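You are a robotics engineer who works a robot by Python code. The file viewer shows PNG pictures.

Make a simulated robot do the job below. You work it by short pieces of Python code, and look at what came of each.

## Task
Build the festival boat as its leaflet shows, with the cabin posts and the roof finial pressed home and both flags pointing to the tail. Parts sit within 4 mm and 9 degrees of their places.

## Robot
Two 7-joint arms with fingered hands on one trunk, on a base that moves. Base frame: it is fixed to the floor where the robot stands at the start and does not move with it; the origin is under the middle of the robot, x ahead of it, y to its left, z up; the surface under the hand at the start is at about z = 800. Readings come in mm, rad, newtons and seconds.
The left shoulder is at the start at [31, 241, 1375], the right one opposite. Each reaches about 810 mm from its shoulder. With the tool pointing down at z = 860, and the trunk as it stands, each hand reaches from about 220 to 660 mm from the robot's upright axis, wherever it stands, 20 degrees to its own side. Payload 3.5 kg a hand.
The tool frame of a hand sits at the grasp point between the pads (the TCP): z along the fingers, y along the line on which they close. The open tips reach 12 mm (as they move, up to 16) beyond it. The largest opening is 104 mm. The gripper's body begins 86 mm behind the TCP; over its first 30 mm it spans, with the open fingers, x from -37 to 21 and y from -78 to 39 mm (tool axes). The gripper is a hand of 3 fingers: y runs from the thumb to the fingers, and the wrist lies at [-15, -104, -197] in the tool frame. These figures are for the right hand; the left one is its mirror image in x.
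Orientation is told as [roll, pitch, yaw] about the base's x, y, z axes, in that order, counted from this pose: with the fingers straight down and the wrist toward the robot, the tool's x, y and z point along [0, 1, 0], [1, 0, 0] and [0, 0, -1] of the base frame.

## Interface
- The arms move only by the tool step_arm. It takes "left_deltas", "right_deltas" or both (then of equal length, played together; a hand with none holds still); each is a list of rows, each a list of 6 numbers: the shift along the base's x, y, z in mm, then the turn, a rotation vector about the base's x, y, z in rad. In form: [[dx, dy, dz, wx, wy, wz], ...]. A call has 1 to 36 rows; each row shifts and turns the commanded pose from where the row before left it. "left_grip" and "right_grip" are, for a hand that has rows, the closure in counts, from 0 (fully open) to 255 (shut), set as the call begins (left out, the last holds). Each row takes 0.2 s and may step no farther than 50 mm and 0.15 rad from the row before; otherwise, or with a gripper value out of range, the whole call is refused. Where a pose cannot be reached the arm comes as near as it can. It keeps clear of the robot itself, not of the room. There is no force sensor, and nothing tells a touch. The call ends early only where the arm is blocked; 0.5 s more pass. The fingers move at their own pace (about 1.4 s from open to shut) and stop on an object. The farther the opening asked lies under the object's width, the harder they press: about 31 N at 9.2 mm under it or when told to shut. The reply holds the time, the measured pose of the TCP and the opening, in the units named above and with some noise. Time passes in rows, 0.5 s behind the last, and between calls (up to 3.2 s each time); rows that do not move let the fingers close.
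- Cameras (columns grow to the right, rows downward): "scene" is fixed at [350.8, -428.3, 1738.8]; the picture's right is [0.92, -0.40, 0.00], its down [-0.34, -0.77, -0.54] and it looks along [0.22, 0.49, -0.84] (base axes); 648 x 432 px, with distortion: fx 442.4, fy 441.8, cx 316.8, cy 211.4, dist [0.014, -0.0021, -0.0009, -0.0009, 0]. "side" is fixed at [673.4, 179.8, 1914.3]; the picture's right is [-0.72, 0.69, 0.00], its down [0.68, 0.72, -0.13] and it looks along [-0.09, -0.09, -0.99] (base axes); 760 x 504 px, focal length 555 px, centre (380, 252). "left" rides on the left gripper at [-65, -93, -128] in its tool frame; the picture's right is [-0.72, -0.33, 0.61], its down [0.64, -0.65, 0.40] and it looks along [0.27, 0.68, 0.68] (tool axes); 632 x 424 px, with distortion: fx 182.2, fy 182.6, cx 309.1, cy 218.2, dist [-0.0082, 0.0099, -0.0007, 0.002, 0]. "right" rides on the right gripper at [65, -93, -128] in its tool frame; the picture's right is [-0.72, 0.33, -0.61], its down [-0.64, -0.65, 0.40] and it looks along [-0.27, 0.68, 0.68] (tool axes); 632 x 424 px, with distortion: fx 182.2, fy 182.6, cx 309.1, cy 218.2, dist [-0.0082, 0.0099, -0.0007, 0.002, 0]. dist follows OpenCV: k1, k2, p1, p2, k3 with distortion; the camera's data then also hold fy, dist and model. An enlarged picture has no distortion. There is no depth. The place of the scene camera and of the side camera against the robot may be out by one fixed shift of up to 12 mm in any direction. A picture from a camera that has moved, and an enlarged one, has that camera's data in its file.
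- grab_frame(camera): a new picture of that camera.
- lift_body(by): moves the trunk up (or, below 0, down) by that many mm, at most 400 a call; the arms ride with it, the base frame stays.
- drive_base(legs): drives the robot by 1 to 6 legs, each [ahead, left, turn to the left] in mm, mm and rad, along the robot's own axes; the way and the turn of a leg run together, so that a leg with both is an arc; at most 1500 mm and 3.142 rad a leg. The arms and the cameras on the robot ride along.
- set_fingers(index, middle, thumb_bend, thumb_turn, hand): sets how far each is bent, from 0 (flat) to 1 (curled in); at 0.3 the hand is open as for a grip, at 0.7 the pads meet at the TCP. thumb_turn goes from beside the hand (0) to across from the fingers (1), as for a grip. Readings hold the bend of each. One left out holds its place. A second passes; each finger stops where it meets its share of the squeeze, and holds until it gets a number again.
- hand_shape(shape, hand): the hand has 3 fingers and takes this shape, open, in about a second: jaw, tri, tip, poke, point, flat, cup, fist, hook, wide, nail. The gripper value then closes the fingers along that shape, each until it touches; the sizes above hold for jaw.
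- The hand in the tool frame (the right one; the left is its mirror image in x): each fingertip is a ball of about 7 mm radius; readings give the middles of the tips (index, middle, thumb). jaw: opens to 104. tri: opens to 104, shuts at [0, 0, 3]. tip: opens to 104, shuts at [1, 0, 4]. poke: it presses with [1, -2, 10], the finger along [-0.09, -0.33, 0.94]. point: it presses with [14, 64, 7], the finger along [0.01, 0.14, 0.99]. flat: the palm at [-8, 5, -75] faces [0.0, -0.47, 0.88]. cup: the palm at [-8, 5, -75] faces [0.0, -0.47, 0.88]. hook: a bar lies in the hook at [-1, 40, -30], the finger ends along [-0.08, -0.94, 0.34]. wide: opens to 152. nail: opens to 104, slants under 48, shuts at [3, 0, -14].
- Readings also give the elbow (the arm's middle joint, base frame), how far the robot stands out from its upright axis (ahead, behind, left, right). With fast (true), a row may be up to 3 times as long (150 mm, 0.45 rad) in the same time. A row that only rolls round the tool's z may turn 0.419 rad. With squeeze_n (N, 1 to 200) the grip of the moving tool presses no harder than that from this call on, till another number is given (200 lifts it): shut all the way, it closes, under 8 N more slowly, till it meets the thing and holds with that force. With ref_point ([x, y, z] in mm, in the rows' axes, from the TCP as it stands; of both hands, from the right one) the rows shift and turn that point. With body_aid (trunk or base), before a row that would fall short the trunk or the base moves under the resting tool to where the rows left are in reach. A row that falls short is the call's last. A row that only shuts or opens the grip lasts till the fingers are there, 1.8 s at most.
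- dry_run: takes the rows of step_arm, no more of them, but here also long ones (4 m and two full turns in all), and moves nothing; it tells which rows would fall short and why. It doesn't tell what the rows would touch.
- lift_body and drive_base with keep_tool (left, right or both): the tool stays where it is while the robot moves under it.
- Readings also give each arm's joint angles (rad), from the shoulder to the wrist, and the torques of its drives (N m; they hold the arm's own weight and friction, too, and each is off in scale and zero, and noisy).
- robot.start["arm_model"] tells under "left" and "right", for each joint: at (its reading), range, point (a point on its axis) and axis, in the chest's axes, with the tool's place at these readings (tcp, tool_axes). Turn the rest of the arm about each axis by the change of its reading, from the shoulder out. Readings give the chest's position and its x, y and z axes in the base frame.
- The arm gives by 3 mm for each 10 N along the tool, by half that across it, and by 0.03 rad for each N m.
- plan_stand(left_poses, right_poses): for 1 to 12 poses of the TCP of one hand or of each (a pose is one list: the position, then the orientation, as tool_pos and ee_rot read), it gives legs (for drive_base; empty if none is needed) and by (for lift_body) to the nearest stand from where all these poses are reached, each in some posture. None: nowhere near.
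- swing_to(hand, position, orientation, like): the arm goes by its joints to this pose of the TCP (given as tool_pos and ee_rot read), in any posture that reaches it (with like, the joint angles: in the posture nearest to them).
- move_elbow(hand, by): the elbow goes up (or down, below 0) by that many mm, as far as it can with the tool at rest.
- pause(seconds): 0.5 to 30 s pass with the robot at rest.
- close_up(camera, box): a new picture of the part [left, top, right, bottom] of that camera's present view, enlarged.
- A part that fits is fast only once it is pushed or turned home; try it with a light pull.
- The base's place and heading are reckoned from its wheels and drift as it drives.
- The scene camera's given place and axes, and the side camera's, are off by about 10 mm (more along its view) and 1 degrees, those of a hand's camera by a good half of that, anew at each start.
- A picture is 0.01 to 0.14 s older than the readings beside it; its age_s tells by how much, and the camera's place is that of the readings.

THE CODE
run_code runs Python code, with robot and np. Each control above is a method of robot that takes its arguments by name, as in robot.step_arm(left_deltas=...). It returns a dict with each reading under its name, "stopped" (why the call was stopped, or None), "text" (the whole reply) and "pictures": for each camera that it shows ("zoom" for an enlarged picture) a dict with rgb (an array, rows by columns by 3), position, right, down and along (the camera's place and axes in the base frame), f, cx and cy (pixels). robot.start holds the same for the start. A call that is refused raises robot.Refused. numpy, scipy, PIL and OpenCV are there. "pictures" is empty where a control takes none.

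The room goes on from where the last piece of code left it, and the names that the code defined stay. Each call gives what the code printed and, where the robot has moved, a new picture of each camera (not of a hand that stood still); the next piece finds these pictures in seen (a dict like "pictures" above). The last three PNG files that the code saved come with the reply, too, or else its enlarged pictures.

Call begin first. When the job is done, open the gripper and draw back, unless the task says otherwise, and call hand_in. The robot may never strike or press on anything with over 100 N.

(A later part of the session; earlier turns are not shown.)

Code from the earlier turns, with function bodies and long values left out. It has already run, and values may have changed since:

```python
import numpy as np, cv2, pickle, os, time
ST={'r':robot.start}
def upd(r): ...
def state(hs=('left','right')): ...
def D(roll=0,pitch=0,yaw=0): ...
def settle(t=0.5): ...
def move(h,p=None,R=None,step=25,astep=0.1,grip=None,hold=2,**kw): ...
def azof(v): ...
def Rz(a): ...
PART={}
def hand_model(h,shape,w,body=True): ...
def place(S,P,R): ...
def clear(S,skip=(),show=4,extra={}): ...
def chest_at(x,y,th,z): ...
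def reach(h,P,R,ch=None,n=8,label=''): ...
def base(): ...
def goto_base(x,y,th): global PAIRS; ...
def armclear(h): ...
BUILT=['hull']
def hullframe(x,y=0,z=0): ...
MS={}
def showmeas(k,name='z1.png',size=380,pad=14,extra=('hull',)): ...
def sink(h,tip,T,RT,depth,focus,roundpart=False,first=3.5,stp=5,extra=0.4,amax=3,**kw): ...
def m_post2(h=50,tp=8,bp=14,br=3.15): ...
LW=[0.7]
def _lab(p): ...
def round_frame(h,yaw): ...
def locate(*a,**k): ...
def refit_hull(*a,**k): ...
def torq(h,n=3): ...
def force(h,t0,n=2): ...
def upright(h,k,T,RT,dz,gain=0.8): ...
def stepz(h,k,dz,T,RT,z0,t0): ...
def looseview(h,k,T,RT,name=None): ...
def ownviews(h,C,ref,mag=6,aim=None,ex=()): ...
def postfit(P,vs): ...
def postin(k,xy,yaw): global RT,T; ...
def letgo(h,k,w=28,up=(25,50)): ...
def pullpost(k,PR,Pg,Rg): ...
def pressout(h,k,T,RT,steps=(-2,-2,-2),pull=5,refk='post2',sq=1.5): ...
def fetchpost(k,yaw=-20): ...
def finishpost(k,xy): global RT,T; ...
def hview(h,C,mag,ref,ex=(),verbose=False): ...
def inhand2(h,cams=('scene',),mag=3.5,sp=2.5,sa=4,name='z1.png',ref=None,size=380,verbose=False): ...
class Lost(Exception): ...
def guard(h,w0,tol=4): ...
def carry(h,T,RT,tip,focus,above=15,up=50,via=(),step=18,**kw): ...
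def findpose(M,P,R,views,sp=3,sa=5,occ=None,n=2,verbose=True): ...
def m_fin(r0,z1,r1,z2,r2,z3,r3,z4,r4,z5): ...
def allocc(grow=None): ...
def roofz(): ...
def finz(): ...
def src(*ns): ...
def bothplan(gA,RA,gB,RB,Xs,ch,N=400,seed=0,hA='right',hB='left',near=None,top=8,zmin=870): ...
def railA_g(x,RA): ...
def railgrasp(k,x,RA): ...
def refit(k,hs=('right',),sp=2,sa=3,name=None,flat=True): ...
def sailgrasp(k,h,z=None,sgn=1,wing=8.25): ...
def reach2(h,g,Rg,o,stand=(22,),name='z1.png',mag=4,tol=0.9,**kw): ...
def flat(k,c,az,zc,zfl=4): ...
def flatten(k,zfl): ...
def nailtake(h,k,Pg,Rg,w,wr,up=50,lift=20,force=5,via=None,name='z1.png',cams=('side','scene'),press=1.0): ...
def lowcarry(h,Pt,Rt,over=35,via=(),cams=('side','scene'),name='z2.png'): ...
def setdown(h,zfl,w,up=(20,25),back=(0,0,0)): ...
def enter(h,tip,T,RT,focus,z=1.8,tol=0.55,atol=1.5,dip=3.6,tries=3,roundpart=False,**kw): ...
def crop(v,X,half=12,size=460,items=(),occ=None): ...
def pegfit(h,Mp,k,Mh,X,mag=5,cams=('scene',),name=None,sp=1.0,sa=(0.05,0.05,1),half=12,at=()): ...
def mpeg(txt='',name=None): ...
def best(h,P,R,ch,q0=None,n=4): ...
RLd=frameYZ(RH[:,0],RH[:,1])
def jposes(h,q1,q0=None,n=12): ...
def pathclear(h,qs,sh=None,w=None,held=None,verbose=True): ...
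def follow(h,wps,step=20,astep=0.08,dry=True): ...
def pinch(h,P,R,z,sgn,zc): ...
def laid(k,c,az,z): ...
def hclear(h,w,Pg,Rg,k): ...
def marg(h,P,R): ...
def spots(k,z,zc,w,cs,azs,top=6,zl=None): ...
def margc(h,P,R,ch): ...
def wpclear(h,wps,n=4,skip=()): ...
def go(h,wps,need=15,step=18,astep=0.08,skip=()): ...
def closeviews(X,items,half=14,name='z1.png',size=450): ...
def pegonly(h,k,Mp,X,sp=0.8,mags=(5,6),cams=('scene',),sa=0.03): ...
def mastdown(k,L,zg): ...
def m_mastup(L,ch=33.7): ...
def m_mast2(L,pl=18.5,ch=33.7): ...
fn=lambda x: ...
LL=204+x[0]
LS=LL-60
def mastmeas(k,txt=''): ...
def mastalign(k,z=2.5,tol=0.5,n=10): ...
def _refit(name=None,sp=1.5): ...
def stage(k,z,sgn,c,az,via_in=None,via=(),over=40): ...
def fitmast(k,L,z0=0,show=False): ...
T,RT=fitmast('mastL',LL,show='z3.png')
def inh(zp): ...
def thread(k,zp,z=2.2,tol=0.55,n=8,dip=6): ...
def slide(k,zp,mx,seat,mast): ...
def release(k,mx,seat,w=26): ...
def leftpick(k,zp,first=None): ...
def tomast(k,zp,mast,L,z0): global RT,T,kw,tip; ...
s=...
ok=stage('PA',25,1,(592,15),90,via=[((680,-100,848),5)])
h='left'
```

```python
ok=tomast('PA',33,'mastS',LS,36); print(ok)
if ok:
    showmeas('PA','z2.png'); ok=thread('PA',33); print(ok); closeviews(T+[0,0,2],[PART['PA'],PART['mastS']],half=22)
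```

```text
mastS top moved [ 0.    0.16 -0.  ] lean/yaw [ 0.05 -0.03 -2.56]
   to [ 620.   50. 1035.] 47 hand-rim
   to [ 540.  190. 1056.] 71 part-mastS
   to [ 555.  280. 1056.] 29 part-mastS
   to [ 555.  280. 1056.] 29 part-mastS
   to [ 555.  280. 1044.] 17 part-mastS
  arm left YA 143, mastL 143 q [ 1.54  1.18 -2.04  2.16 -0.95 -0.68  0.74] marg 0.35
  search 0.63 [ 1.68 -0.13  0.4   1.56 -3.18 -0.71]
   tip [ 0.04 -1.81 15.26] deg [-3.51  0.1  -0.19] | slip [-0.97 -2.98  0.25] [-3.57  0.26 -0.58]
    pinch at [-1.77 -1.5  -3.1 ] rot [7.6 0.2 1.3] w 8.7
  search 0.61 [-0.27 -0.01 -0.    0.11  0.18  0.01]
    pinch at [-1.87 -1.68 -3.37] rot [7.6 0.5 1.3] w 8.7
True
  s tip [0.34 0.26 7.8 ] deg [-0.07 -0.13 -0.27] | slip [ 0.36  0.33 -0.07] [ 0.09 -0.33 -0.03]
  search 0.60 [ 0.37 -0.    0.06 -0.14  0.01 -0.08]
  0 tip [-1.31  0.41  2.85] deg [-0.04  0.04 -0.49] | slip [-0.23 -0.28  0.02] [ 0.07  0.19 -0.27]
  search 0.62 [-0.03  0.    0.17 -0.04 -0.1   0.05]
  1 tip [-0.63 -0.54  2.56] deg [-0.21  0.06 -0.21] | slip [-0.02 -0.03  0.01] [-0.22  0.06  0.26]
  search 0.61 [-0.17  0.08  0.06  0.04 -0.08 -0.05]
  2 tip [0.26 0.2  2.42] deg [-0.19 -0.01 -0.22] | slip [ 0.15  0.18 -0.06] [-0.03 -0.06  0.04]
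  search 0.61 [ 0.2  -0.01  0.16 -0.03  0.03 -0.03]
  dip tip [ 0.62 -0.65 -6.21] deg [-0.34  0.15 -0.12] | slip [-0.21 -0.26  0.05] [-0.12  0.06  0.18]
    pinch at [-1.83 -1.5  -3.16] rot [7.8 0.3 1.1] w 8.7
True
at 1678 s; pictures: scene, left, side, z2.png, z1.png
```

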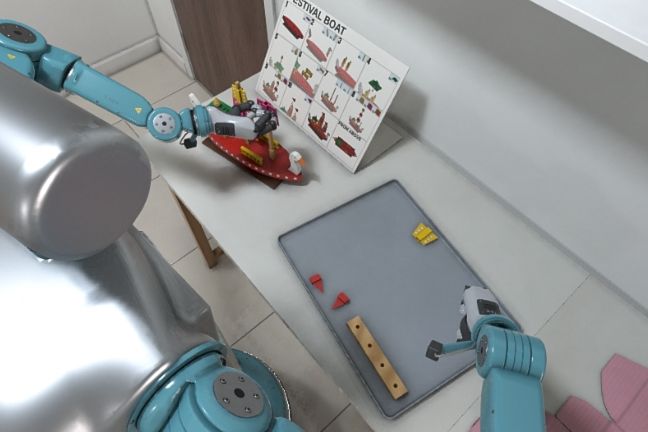

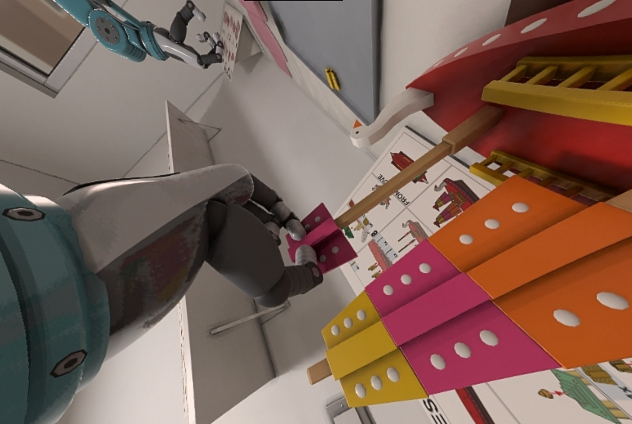

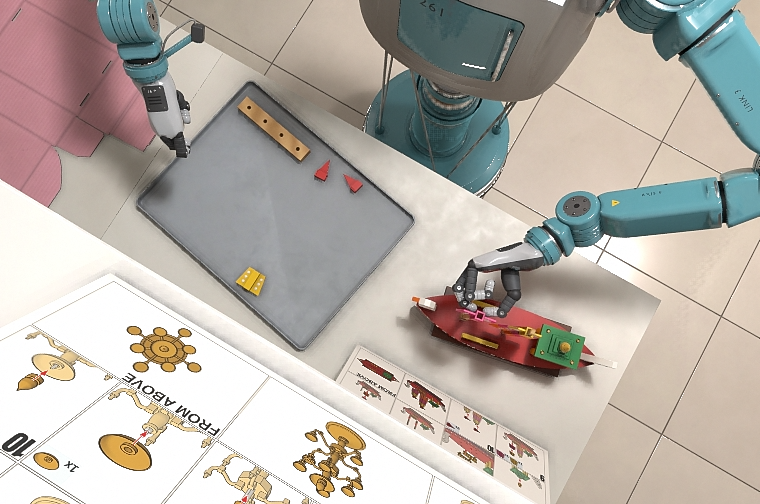

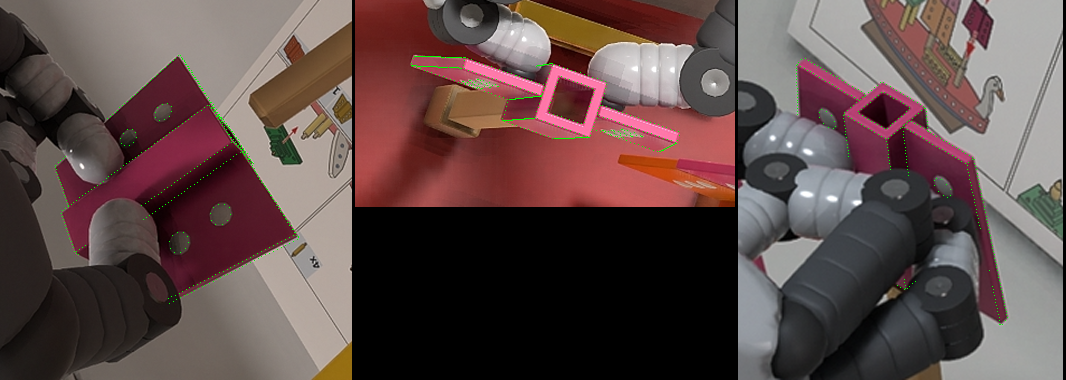

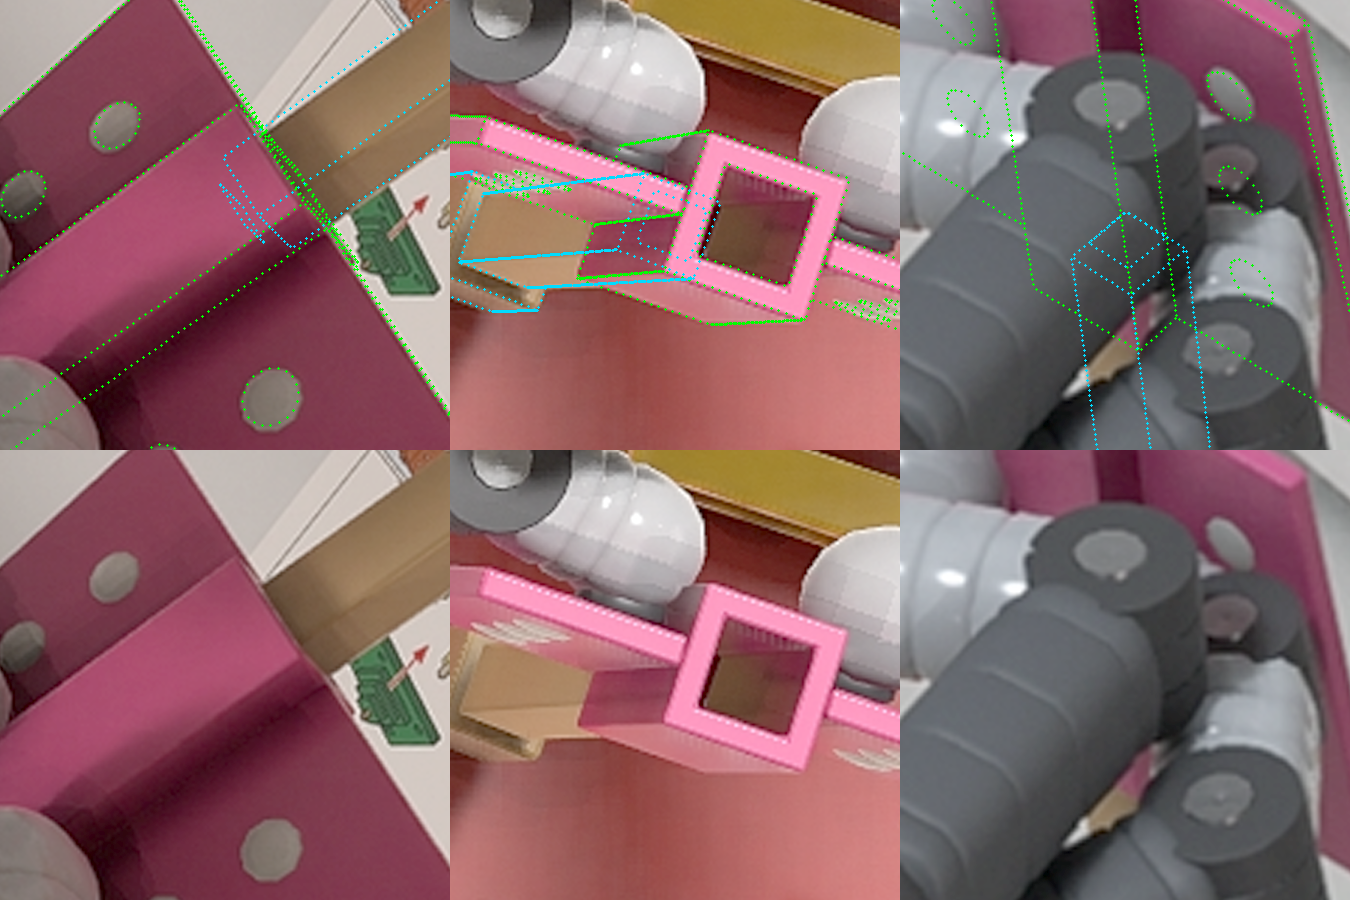

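```python
ok=slide('PA',33,88,35,'mastS'); print(ok); showmeas('PA','z1.png')
for w in(9,18,22): clear(place(hand_model(h,'nail',w),*MS['PR']),skip=['PA','mastS'])
```

```text
start tip [  0.55  -0.75 101.92] deg [-0.29  0.12 -0.89] | slip [-0.21 -0.26  0.05] [-0.12  0.06  0.18]
  clear O 12.9, head 19.1, PB 22.6, mastL 38.4
  search 0.60 [-0.27  0.07  0.14 -0.01 -0.15 -0.31]
  dz 10 tip [ 0.2   0.08 91.23] deg [-0.34 -0.01 -1.2 ] | slip [ 0.26  0.29 -0.02] [ 0.03 -0.09 -0.38]
    pinch at [-1.89 -1.71 -3.42] rot [7.8 0.4 1.5] w 8.7
  search 0.60 [ 0.24 -0.04  0.17  0.3  -0.24 -0.22]
  dz 18 tip [ 0.38 -0.57 72.75] deg [-0.5  -0.2  -1.14] | slip [-0.03 -0.25  0.05] [-0.32 -0.23 -0.06]
    pinch at [-1.83 -1.54 -3.36] rot [8.1 0.6 1.5] w 8.7
  search 0.59 [ 0.04  0.14  0.13 -0.27 -0.35 -0.01]
  dz 28 tip [ 0.04 -0.4  45.43] deg [-0.82 -0.12 -1.14] | slip [ 0.16 -0.1  -0.04] [-0.28  0.16  0.05]
    pinch at [-1.88 -1.79 -3.41] rot [8.4 0.4 1.5] w 8.7
  search 0.59 [ 0.01 -0.11  0.   -0.58 -0.27  0.06]
  dz 28 tip [-0.66 -0.88 17.41] deg [-1.11  1.1  -1.27] | slip [-0.85 -0.07  0.15] [-0.2   1.22 -0.01]
    pinch at [-1.73 -1.65 -3.48] rot [ 8.6 -0.8  1.7] w 8.7
  search 0.56 [-0.09  0.19 -0.07  0.92  0.02 -0.46]
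  dz 12 tip [-0.8  -0.67  4.77] deg [-1.44  0.89 -1.55] | slip [ 0.18 -0.07  0.03] [-0.4  -0.24 -0.33]
    pinch at [-1.72 -1.7  -3.65] rot [ 9.  -0.6  2. ] w 8.9
  search 0.57 [ 0.57  0.27  0.15  1.26 -0.35 -0.27]
  dz 4 tip [-1.31 -0.2  -0.02] deg [-2.05  0.35 -0.45] | slip [ 0.26 -0.91  0.09] [-0.85 -0.68 -0.32]
    pinch at [-1.56 -1.55 -3.25] rot [9.8 0.1 2.2] w 8.9
True
  clear O 16.0, head 17.7, PB 25.1, mastL 41.0
  clear O 13.2, head 15.5, PB 23.0, mastL 36.8
  clear O 12.1, head 14.3, PB 22.2, mastL 34.9
at 1691 s; pictures: scene, left, side, z1.png
```

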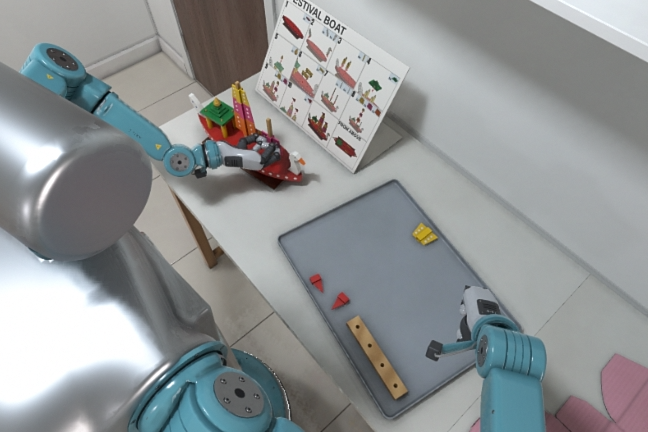

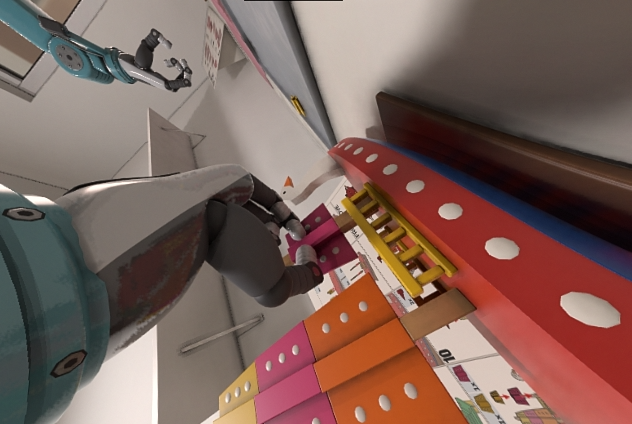

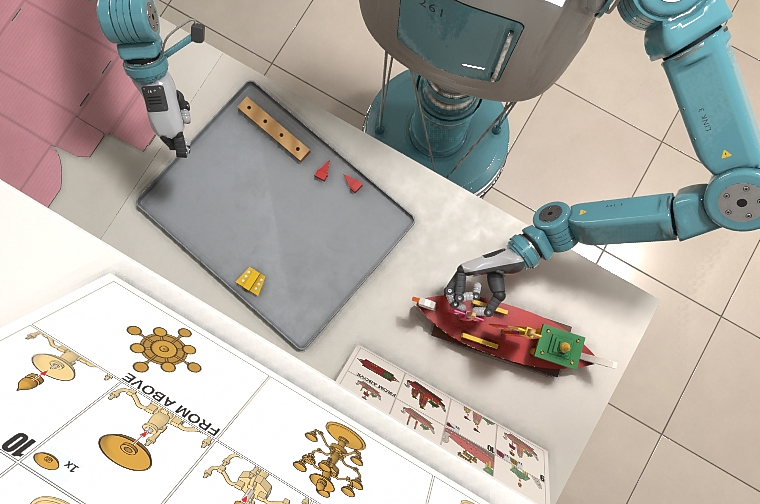

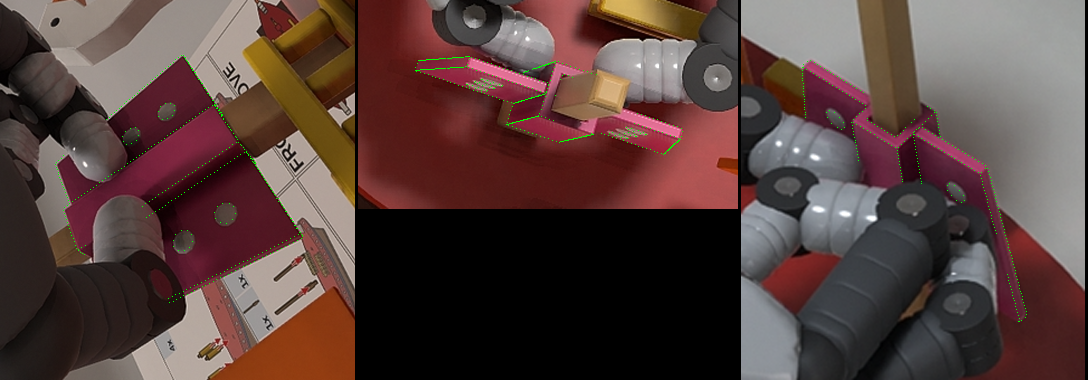

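```python
release('PA',88,35,w=24); refit_hull(); REF=[b for b in BUILT if b not in('railA','railB')]
LW[0]=0.45; refit('YB',name='z1.png'); flatten('YB',7); M,P,R=PART['YB']
Rg=D(0,0,azof(-R[:,2])); Pg=P+R@[0,0,20]; Pg[2]=815.8; print(Pg); clear(place(hand_model('right','tip',45),Pg,Rg)); reach('right',Pg,Rg)
for st in[(140,-120,35,1236),(140,-120,45,1236),(140,-120,35,1190)]:
    ch=chest_at(*st); print(st,[round(margc('right',*g,ch),2) for g in(pinch('right',P,R,19,1,819),(np.array([592,15,805.]),D(0,0,0)),(np.array([620,0,805.]),D(0,0,5)))],[round(margc('left',*g,ch),2) for g in((np.array([592,15,805.]),D(0,0,0)),(hullframe(88,0,180)[0],RLd),(hullframe(88,0,108)[0],RLd))])
print(ST['r'].keys())
```

```text
fit side 457/580, scene 464/550, left 261/485
  moved [-0.   -0.01  0.   -0.02 -0.   -0.  ] sd [0.06 0.08 0.1  0.22 0.18 0.18]
  PA origin tip [-0.46 -0.15 -0.19] deg [-0.19 -0.01 -2.38] | slip
  hull moved [-0.04 -0.03  0.01] deg 0.00
  search 0.73 [ 0.04 -0.05 -0.43  0.83  0.3   0.12]
  refit YB [818.57 -50.8  810.82] moved [ 0.03 -0.01  0.25] [ 0.03 -0.32  0.05] up-az -164.8
[799.27 -56.05 815.8 ]
  clear YB 2.4, rim 2.8, table 4.7, flagA 179.6
 right marg 0.80 [ 1.22  0.4  -1.54  1.06  0.65 -0.87  1.14] elbow [ 557. -316. 1111.] n 4
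(140, -120, 35, 1236) [-1, np.float64(0.38), np.float64(0.44)] [np.float64(0.3), np.float64(0.59), np.float64(0.78)]
(140, -120, 45, 1236) [np.float64(0.75), np.float64(0.4), np.float64(0.46)] [np.float64(0.08), np.float64(0.77), np.float64(0.87)]
(140, -120, 35, 1190) [np.float64(0.74), np.float64(0.32), np.float64(0.37)] [np.float64(0.34), np.float64(0.44), np.float64(0.6)]
dict_keys(['stopped', 'text', 'time_s', 'left_tool_pos', 'left_ee_rot', 'left_gripper_width', 'left_shape', 'left_bend', 'left_fingertips', 'left_joint angles', 'left_joint torques', 'left_elbow', 'right_tool_pos', 'right_ee_rot', 'right_gripper_width', 'right_shape', 'right_bend', 'right_fingertips', 'right_joint angles', 'right_joint torques', 'right_elbow', 'trunk travel left (down, up)', 'robot x, y, heading', 'stands out', 'chest position', 'chest axes', 'pictures'])
at 1695 s; pictures: scene, left, side, z2.png, z1.png
```

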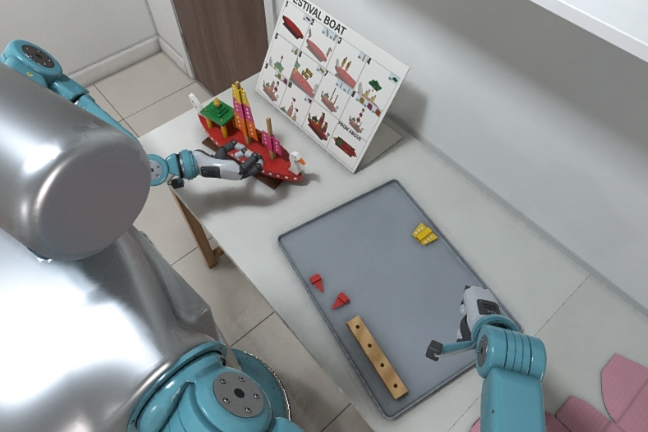

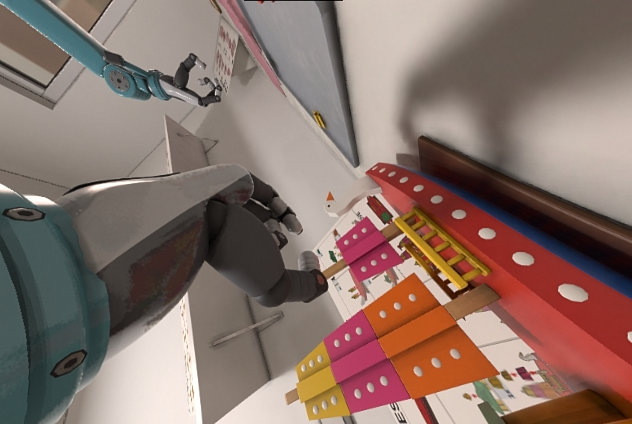

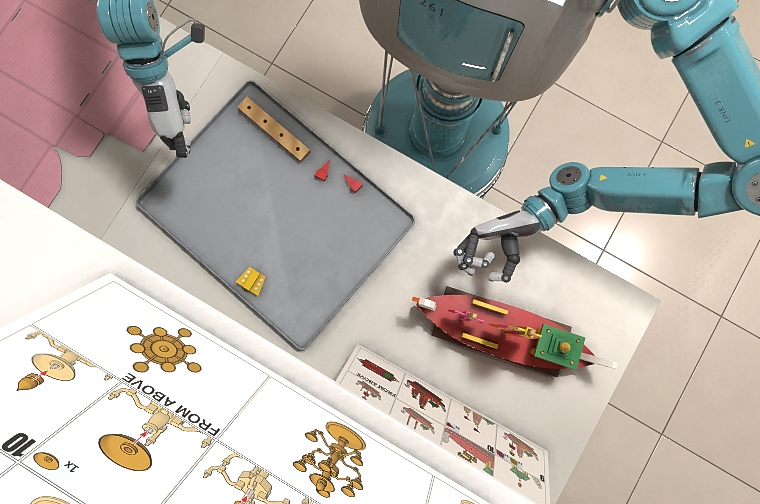

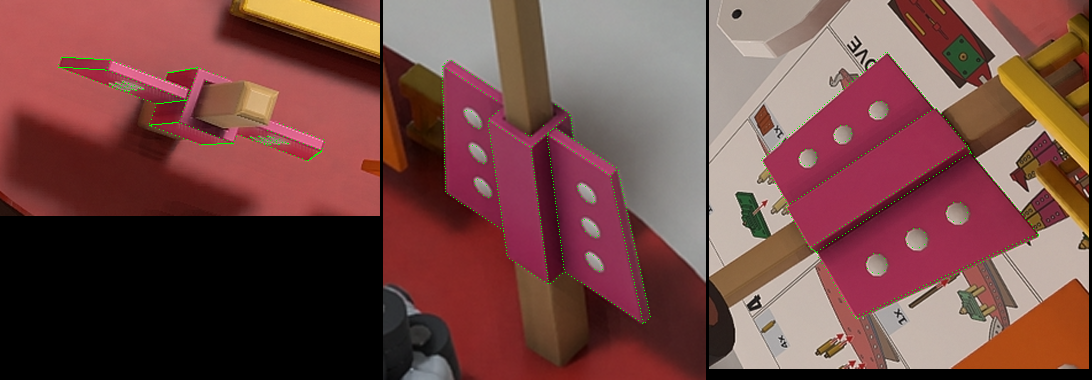

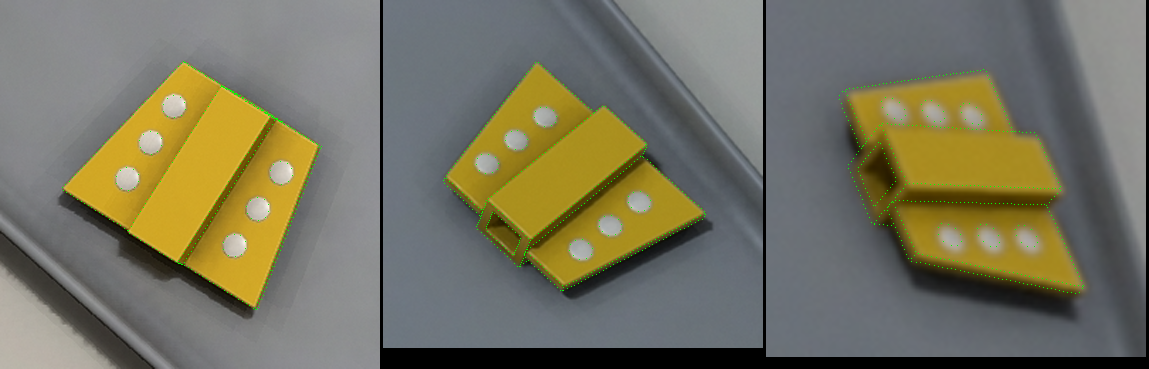

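```python
import inspect, re, time
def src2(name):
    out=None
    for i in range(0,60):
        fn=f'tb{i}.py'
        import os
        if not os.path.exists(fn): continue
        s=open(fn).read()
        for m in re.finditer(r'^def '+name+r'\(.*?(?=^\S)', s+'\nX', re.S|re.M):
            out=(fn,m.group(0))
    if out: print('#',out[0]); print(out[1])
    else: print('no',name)
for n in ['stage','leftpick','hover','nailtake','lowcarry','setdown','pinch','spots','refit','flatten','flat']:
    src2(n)
```

```text
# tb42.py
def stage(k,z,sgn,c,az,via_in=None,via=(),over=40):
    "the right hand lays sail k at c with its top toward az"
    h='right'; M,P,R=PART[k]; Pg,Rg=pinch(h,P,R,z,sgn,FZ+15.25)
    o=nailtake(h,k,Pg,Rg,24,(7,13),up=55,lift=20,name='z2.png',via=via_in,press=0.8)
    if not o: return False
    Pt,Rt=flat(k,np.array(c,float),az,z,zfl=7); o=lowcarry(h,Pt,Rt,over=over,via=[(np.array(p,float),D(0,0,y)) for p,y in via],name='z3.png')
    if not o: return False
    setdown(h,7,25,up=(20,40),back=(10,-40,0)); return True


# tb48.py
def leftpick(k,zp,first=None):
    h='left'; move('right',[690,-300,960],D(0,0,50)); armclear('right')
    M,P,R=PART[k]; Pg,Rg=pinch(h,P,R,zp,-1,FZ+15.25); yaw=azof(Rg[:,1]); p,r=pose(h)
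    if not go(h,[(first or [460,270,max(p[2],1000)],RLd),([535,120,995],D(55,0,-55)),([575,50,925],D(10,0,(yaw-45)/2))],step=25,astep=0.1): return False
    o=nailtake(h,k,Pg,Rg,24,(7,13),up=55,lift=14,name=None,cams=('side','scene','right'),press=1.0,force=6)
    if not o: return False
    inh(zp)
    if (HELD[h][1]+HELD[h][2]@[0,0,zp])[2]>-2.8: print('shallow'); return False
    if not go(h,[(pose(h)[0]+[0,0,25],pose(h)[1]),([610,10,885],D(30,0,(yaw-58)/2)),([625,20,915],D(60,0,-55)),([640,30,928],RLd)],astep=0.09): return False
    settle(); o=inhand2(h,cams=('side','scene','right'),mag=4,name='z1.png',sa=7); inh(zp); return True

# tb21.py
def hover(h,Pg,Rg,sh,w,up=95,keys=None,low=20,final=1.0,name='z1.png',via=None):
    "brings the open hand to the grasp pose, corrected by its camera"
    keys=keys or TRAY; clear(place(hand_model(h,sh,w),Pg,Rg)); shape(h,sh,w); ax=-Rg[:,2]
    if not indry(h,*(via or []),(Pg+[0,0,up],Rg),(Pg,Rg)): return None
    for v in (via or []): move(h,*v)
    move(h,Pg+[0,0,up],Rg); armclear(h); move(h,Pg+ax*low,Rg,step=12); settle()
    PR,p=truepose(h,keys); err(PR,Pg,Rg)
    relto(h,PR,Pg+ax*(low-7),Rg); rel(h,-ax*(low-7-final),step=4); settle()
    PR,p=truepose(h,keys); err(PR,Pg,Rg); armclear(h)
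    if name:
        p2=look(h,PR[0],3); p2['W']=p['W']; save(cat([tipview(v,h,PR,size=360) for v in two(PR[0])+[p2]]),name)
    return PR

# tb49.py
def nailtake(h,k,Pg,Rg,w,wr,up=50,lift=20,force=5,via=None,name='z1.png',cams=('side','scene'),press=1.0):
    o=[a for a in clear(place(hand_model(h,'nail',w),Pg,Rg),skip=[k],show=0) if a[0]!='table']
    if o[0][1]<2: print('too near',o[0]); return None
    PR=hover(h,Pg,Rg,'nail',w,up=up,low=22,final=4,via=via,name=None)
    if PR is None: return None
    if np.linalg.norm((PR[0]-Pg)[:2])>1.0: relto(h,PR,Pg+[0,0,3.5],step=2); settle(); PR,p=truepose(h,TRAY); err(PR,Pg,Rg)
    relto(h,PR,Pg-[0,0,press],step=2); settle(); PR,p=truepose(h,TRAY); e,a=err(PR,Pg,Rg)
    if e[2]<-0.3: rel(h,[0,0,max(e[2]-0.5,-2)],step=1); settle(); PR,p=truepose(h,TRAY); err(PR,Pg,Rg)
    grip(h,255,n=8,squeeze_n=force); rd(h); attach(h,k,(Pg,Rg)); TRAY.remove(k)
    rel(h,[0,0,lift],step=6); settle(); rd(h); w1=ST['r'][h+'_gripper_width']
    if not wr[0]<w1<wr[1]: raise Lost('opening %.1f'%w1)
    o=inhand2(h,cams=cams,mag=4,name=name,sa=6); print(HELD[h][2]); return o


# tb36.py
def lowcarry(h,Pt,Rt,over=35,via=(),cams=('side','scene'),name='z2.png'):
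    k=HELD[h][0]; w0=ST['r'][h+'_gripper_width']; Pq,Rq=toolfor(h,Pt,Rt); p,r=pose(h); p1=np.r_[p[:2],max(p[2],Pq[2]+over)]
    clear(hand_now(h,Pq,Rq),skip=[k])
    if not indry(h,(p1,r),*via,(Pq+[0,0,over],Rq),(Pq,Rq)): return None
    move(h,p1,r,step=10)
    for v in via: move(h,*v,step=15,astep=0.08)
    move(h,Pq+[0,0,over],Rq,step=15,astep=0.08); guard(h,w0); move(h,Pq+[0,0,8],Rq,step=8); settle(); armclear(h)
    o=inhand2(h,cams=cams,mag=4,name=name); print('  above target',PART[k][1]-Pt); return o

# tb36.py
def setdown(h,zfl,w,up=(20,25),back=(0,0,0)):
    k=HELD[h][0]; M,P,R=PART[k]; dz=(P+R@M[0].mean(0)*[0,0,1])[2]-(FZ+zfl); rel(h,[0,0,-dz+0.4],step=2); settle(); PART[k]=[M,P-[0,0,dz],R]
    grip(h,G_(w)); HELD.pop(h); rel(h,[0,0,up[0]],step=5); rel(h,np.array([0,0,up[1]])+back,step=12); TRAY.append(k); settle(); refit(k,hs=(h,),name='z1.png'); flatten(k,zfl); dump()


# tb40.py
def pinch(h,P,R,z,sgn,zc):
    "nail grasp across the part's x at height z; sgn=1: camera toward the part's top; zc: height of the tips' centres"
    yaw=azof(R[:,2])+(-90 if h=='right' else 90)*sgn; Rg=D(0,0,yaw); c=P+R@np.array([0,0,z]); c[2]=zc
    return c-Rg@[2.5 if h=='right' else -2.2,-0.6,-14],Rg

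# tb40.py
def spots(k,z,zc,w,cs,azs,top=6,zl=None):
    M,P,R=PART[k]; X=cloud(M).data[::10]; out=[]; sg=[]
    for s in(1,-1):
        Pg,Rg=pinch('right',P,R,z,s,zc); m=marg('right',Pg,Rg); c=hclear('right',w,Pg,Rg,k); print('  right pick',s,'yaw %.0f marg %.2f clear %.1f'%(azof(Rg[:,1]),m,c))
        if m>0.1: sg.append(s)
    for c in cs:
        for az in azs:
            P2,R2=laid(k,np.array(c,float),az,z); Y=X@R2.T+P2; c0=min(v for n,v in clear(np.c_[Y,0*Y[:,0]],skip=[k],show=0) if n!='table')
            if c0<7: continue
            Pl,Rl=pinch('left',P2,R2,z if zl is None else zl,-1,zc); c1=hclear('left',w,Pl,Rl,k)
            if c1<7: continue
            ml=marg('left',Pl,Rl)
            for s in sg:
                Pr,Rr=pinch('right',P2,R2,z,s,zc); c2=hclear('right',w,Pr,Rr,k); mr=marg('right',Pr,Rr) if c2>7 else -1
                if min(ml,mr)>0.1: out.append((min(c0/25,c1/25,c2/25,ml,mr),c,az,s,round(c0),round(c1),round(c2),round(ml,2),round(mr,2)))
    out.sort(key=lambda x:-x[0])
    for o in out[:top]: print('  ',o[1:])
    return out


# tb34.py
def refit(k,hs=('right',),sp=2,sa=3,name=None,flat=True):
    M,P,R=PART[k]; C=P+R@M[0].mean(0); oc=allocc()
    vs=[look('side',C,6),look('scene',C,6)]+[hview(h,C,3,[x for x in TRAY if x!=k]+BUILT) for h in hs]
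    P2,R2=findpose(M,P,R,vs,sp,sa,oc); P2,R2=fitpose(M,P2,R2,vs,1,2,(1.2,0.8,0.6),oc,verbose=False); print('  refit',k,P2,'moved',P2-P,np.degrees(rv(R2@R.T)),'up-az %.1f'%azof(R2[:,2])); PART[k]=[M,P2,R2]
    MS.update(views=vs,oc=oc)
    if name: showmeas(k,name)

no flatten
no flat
at 1695 s; pictures: none, as the robot has not moved
```

```python
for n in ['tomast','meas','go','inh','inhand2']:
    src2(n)
import subprocess
print(subprocess.run("grep -n 'def thread\\|def flatten\\|def flat(\\|def laid' tb*.py; ls tb*.py | wc -l",shell=True,capture_output=True,text=True).stdout)
```

```text
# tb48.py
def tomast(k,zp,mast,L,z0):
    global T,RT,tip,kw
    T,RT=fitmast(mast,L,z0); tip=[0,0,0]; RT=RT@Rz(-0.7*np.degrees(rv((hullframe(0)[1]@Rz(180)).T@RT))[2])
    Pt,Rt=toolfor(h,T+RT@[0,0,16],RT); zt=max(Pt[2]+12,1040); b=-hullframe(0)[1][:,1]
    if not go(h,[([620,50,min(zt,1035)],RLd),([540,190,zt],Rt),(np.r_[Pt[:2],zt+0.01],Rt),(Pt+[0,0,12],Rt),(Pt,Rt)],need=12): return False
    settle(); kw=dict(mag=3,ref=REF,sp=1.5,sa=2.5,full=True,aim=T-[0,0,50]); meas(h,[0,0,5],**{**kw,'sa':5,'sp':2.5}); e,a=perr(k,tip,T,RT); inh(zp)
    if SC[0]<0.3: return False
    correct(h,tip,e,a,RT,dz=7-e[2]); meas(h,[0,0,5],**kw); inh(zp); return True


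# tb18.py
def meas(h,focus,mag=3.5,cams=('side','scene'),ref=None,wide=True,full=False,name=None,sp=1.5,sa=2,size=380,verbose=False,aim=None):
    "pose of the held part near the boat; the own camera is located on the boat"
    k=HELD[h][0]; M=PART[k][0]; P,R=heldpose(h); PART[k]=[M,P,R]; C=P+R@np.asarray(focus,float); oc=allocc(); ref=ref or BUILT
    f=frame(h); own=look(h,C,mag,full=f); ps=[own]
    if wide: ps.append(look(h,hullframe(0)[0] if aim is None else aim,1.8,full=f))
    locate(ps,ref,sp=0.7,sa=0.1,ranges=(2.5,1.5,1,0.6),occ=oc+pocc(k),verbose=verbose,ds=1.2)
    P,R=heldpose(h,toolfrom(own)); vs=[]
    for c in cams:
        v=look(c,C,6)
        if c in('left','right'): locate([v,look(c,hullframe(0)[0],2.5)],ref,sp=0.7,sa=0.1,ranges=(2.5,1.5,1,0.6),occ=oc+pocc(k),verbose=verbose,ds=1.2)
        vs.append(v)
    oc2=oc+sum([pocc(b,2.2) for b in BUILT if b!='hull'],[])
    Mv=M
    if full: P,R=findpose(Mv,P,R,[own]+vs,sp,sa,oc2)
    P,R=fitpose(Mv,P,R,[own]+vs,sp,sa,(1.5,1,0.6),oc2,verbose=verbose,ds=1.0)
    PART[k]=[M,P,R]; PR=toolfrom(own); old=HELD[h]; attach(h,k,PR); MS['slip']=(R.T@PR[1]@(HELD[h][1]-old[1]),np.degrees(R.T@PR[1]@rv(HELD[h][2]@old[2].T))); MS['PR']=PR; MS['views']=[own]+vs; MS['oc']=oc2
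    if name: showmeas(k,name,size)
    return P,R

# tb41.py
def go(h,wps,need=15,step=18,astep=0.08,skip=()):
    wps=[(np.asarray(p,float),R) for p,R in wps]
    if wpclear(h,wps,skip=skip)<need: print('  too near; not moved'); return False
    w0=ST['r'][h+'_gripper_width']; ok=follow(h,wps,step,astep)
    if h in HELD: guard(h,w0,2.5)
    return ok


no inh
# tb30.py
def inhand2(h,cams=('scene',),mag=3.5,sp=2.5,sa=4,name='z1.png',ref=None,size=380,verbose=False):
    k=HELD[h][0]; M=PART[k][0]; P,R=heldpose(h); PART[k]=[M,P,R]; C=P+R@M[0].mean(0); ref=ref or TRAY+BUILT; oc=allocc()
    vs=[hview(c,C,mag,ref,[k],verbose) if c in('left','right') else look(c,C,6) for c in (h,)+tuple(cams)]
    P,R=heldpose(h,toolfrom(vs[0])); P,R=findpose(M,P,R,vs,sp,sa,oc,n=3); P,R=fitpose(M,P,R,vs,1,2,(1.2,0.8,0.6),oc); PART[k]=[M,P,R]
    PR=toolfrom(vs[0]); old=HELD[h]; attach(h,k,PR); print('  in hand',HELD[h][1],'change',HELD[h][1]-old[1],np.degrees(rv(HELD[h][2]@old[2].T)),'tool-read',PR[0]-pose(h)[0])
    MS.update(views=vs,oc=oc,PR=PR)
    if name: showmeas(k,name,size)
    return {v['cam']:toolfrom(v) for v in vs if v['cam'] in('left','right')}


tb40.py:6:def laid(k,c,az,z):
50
at 1695 s; pictures: none, as the robot has not moved
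```

```python
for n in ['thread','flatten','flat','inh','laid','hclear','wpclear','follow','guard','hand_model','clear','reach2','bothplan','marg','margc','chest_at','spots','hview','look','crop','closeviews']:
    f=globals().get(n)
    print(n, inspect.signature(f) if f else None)
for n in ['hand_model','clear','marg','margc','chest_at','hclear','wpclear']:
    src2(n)
state()
a=robot.grab_frame(camera='scene')['pictures']['scene']['rgb']; b=robot.grab_frame(camera='side')['pictures']['side']['rgb']
from PIL import Image
Image.fromarray(a).resize((1296,864),Image.LANCZOS).save('z1.png'); Image.fromarray(b).resize((1520,1008),Image.LANCZOS).save('z2.png')
```

```text
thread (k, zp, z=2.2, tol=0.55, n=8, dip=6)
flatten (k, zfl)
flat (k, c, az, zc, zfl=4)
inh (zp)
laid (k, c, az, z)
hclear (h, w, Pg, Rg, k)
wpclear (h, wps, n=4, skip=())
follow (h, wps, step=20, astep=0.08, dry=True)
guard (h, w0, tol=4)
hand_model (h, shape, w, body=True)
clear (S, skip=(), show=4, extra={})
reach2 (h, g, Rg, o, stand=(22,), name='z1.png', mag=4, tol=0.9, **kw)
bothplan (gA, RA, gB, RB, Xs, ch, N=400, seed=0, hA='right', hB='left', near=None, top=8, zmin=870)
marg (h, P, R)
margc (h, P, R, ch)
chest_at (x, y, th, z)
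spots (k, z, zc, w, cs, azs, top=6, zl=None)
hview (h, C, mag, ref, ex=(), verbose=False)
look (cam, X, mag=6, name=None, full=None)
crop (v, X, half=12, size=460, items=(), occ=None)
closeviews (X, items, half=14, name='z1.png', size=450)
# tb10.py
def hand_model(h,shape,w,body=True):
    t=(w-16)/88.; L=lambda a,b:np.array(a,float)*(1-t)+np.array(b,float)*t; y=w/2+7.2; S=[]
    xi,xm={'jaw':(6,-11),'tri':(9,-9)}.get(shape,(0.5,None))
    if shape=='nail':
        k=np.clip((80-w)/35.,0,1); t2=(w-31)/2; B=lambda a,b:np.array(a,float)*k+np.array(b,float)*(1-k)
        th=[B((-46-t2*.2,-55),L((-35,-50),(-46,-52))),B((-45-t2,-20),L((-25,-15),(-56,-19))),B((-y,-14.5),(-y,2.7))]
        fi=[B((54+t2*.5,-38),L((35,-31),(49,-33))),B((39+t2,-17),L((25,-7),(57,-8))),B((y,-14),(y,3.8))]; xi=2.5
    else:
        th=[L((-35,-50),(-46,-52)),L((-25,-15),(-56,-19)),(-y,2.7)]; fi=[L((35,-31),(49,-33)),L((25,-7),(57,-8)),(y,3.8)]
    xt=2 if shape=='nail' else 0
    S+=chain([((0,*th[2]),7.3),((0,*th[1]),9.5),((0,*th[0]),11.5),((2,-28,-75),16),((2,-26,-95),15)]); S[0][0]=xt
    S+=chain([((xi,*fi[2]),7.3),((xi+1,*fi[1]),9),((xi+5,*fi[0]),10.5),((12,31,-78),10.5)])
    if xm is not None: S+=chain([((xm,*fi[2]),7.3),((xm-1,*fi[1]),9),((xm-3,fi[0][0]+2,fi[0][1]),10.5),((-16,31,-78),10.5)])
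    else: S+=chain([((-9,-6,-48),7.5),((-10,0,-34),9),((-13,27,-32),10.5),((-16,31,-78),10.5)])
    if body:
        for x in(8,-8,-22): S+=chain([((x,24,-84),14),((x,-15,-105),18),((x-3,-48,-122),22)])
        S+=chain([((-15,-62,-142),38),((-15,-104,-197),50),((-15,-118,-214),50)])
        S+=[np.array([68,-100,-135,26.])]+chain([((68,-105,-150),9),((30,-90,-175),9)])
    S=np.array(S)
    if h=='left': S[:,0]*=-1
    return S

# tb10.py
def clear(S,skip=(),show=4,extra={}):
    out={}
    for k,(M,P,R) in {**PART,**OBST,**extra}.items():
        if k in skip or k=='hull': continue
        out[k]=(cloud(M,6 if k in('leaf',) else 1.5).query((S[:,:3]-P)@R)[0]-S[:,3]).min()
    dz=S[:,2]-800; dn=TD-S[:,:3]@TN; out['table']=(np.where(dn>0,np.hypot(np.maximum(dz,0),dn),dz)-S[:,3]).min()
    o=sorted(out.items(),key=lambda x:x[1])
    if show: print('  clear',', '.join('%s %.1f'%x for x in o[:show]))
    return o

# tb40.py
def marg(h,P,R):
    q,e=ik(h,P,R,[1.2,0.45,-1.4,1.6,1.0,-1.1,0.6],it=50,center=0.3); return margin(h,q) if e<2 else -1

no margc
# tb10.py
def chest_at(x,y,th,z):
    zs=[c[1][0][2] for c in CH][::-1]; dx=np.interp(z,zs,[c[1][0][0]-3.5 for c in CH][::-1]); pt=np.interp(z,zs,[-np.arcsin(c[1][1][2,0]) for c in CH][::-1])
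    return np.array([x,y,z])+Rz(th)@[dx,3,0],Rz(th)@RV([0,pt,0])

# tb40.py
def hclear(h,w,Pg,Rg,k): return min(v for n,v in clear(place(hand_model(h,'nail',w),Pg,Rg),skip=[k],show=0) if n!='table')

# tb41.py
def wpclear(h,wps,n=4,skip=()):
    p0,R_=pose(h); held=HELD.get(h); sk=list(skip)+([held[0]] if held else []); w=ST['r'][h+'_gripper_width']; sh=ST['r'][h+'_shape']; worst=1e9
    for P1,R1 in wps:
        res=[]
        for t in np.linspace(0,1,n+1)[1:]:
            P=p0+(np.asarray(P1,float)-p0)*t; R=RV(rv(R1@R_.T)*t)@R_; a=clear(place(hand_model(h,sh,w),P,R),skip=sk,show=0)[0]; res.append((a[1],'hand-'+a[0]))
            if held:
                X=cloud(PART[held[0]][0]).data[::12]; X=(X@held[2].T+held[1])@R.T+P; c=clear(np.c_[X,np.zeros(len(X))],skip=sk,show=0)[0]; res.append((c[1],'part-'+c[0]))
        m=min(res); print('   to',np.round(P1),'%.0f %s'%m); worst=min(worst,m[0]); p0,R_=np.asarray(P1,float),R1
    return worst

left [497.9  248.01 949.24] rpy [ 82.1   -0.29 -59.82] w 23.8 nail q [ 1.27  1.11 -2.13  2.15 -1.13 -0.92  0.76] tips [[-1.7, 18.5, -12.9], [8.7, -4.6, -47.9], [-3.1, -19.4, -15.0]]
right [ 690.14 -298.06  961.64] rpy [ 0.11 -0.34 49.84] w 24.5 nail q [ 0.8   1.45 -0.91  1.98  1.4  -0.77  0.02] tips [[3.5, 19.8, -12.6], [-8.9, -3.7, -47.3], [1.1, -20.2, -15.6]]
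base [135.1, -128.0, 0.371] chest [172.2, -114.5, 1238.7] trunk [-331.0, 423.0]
at 1695 s; pictures: z1.png, z2.png
```

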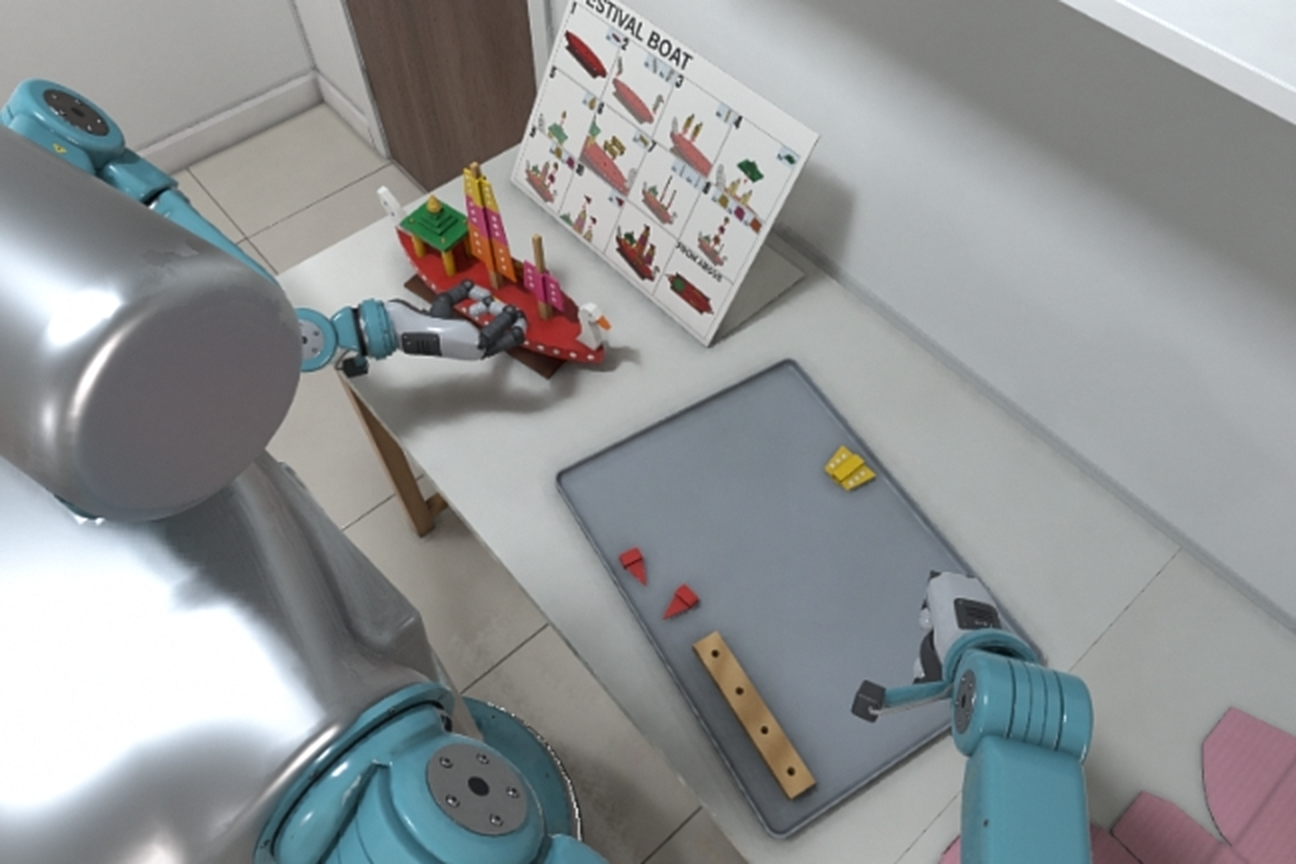

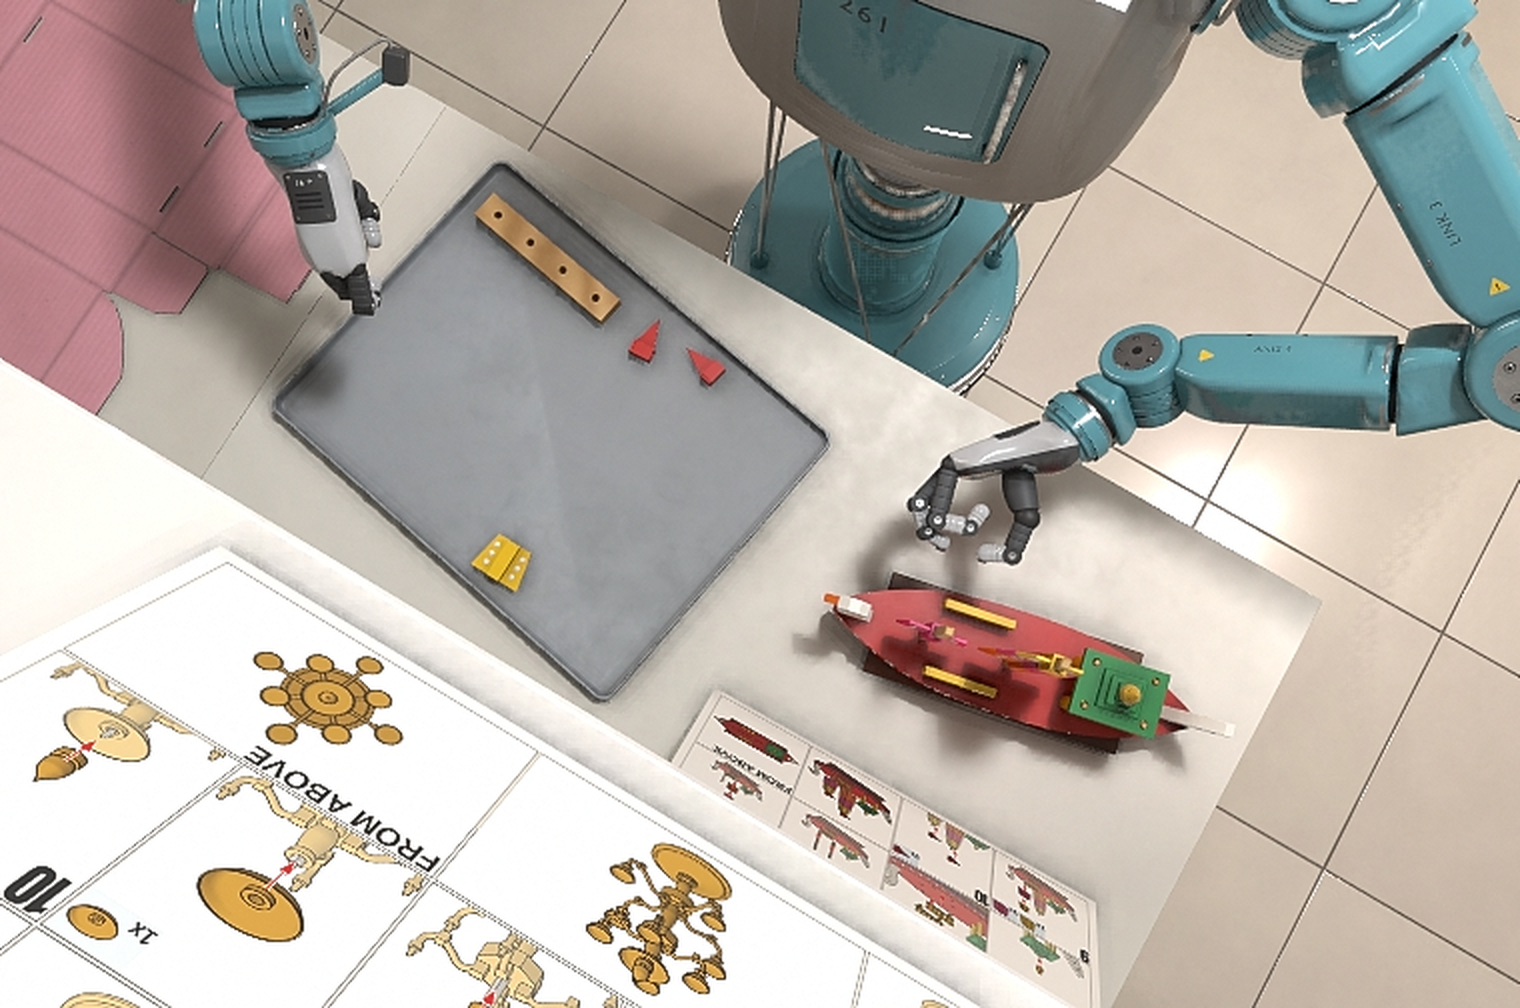

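```python
h='left'; print(np.array(base()))
ok=go('left',[([480,230,1000],RLd),([553,141,1068],Rz(-13.4)@RLd)],need=20); print(ok)
move('right',[690,-300,1010],D(0,0,50)); armclear('right'); armclear('left')
if ok:
    goto_base(140,-120,35); r=upd(robot.lift_body(by=-48)); settle(); print(r['stopped']); state()
```

```text
[ 136.81 -125.33   21.6 ]
   to [ 480.  230. 1000.] 72 hand-mastS
   to [ 553.  141. 1068.] 86 hand-mastS
  arm left mastL 186, YA 186 q [ 1.51  0.96 -2.02  2.31 -0.89 -0.76  0.53] marg 0.21
True
  arm right rack 342, rim 345 q [ 0.88  1.49 -0.83  2.01  1.48 -0.9   0.01] marg 0.50
  arm left mastL 186, YA 186 q [ 1.5   0.96 -2.02  2.31 -0.89 -0.76  0.53] marg 0.21
base [ 142.58 -120.3    35.  ]
None
left [ 482.98  234.43 1018.24] rpy [ 89.84   0.23 -61.83] w 23.8 nail q [ 0.78  0.99 -1.18  2.35 -0.58 -0.48 -0.07] tips [[-1.7, 18.5, -12.9], [8.7, -4.6, -47.9], [-3.1, -19.4, -15.0]]
right [ 717.45 -164.39  960.74] rpy [-0.06  0.23 63.36] w 24.5 nail q [ 0.61  1.53 -0.55  2.06  1.49 -0.88  0.02] tips [[3.5, 19.8, -12.6], [-8.9, -3.7, -47.3], [1.1, -20.2, -15.6]]
base [140.9, -123.0, 0.605] chest [181.9, -93.7, 1189.8] trunk [-284.0, 470.0]
at 1704 s; pictures: scene, right, left, side
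```

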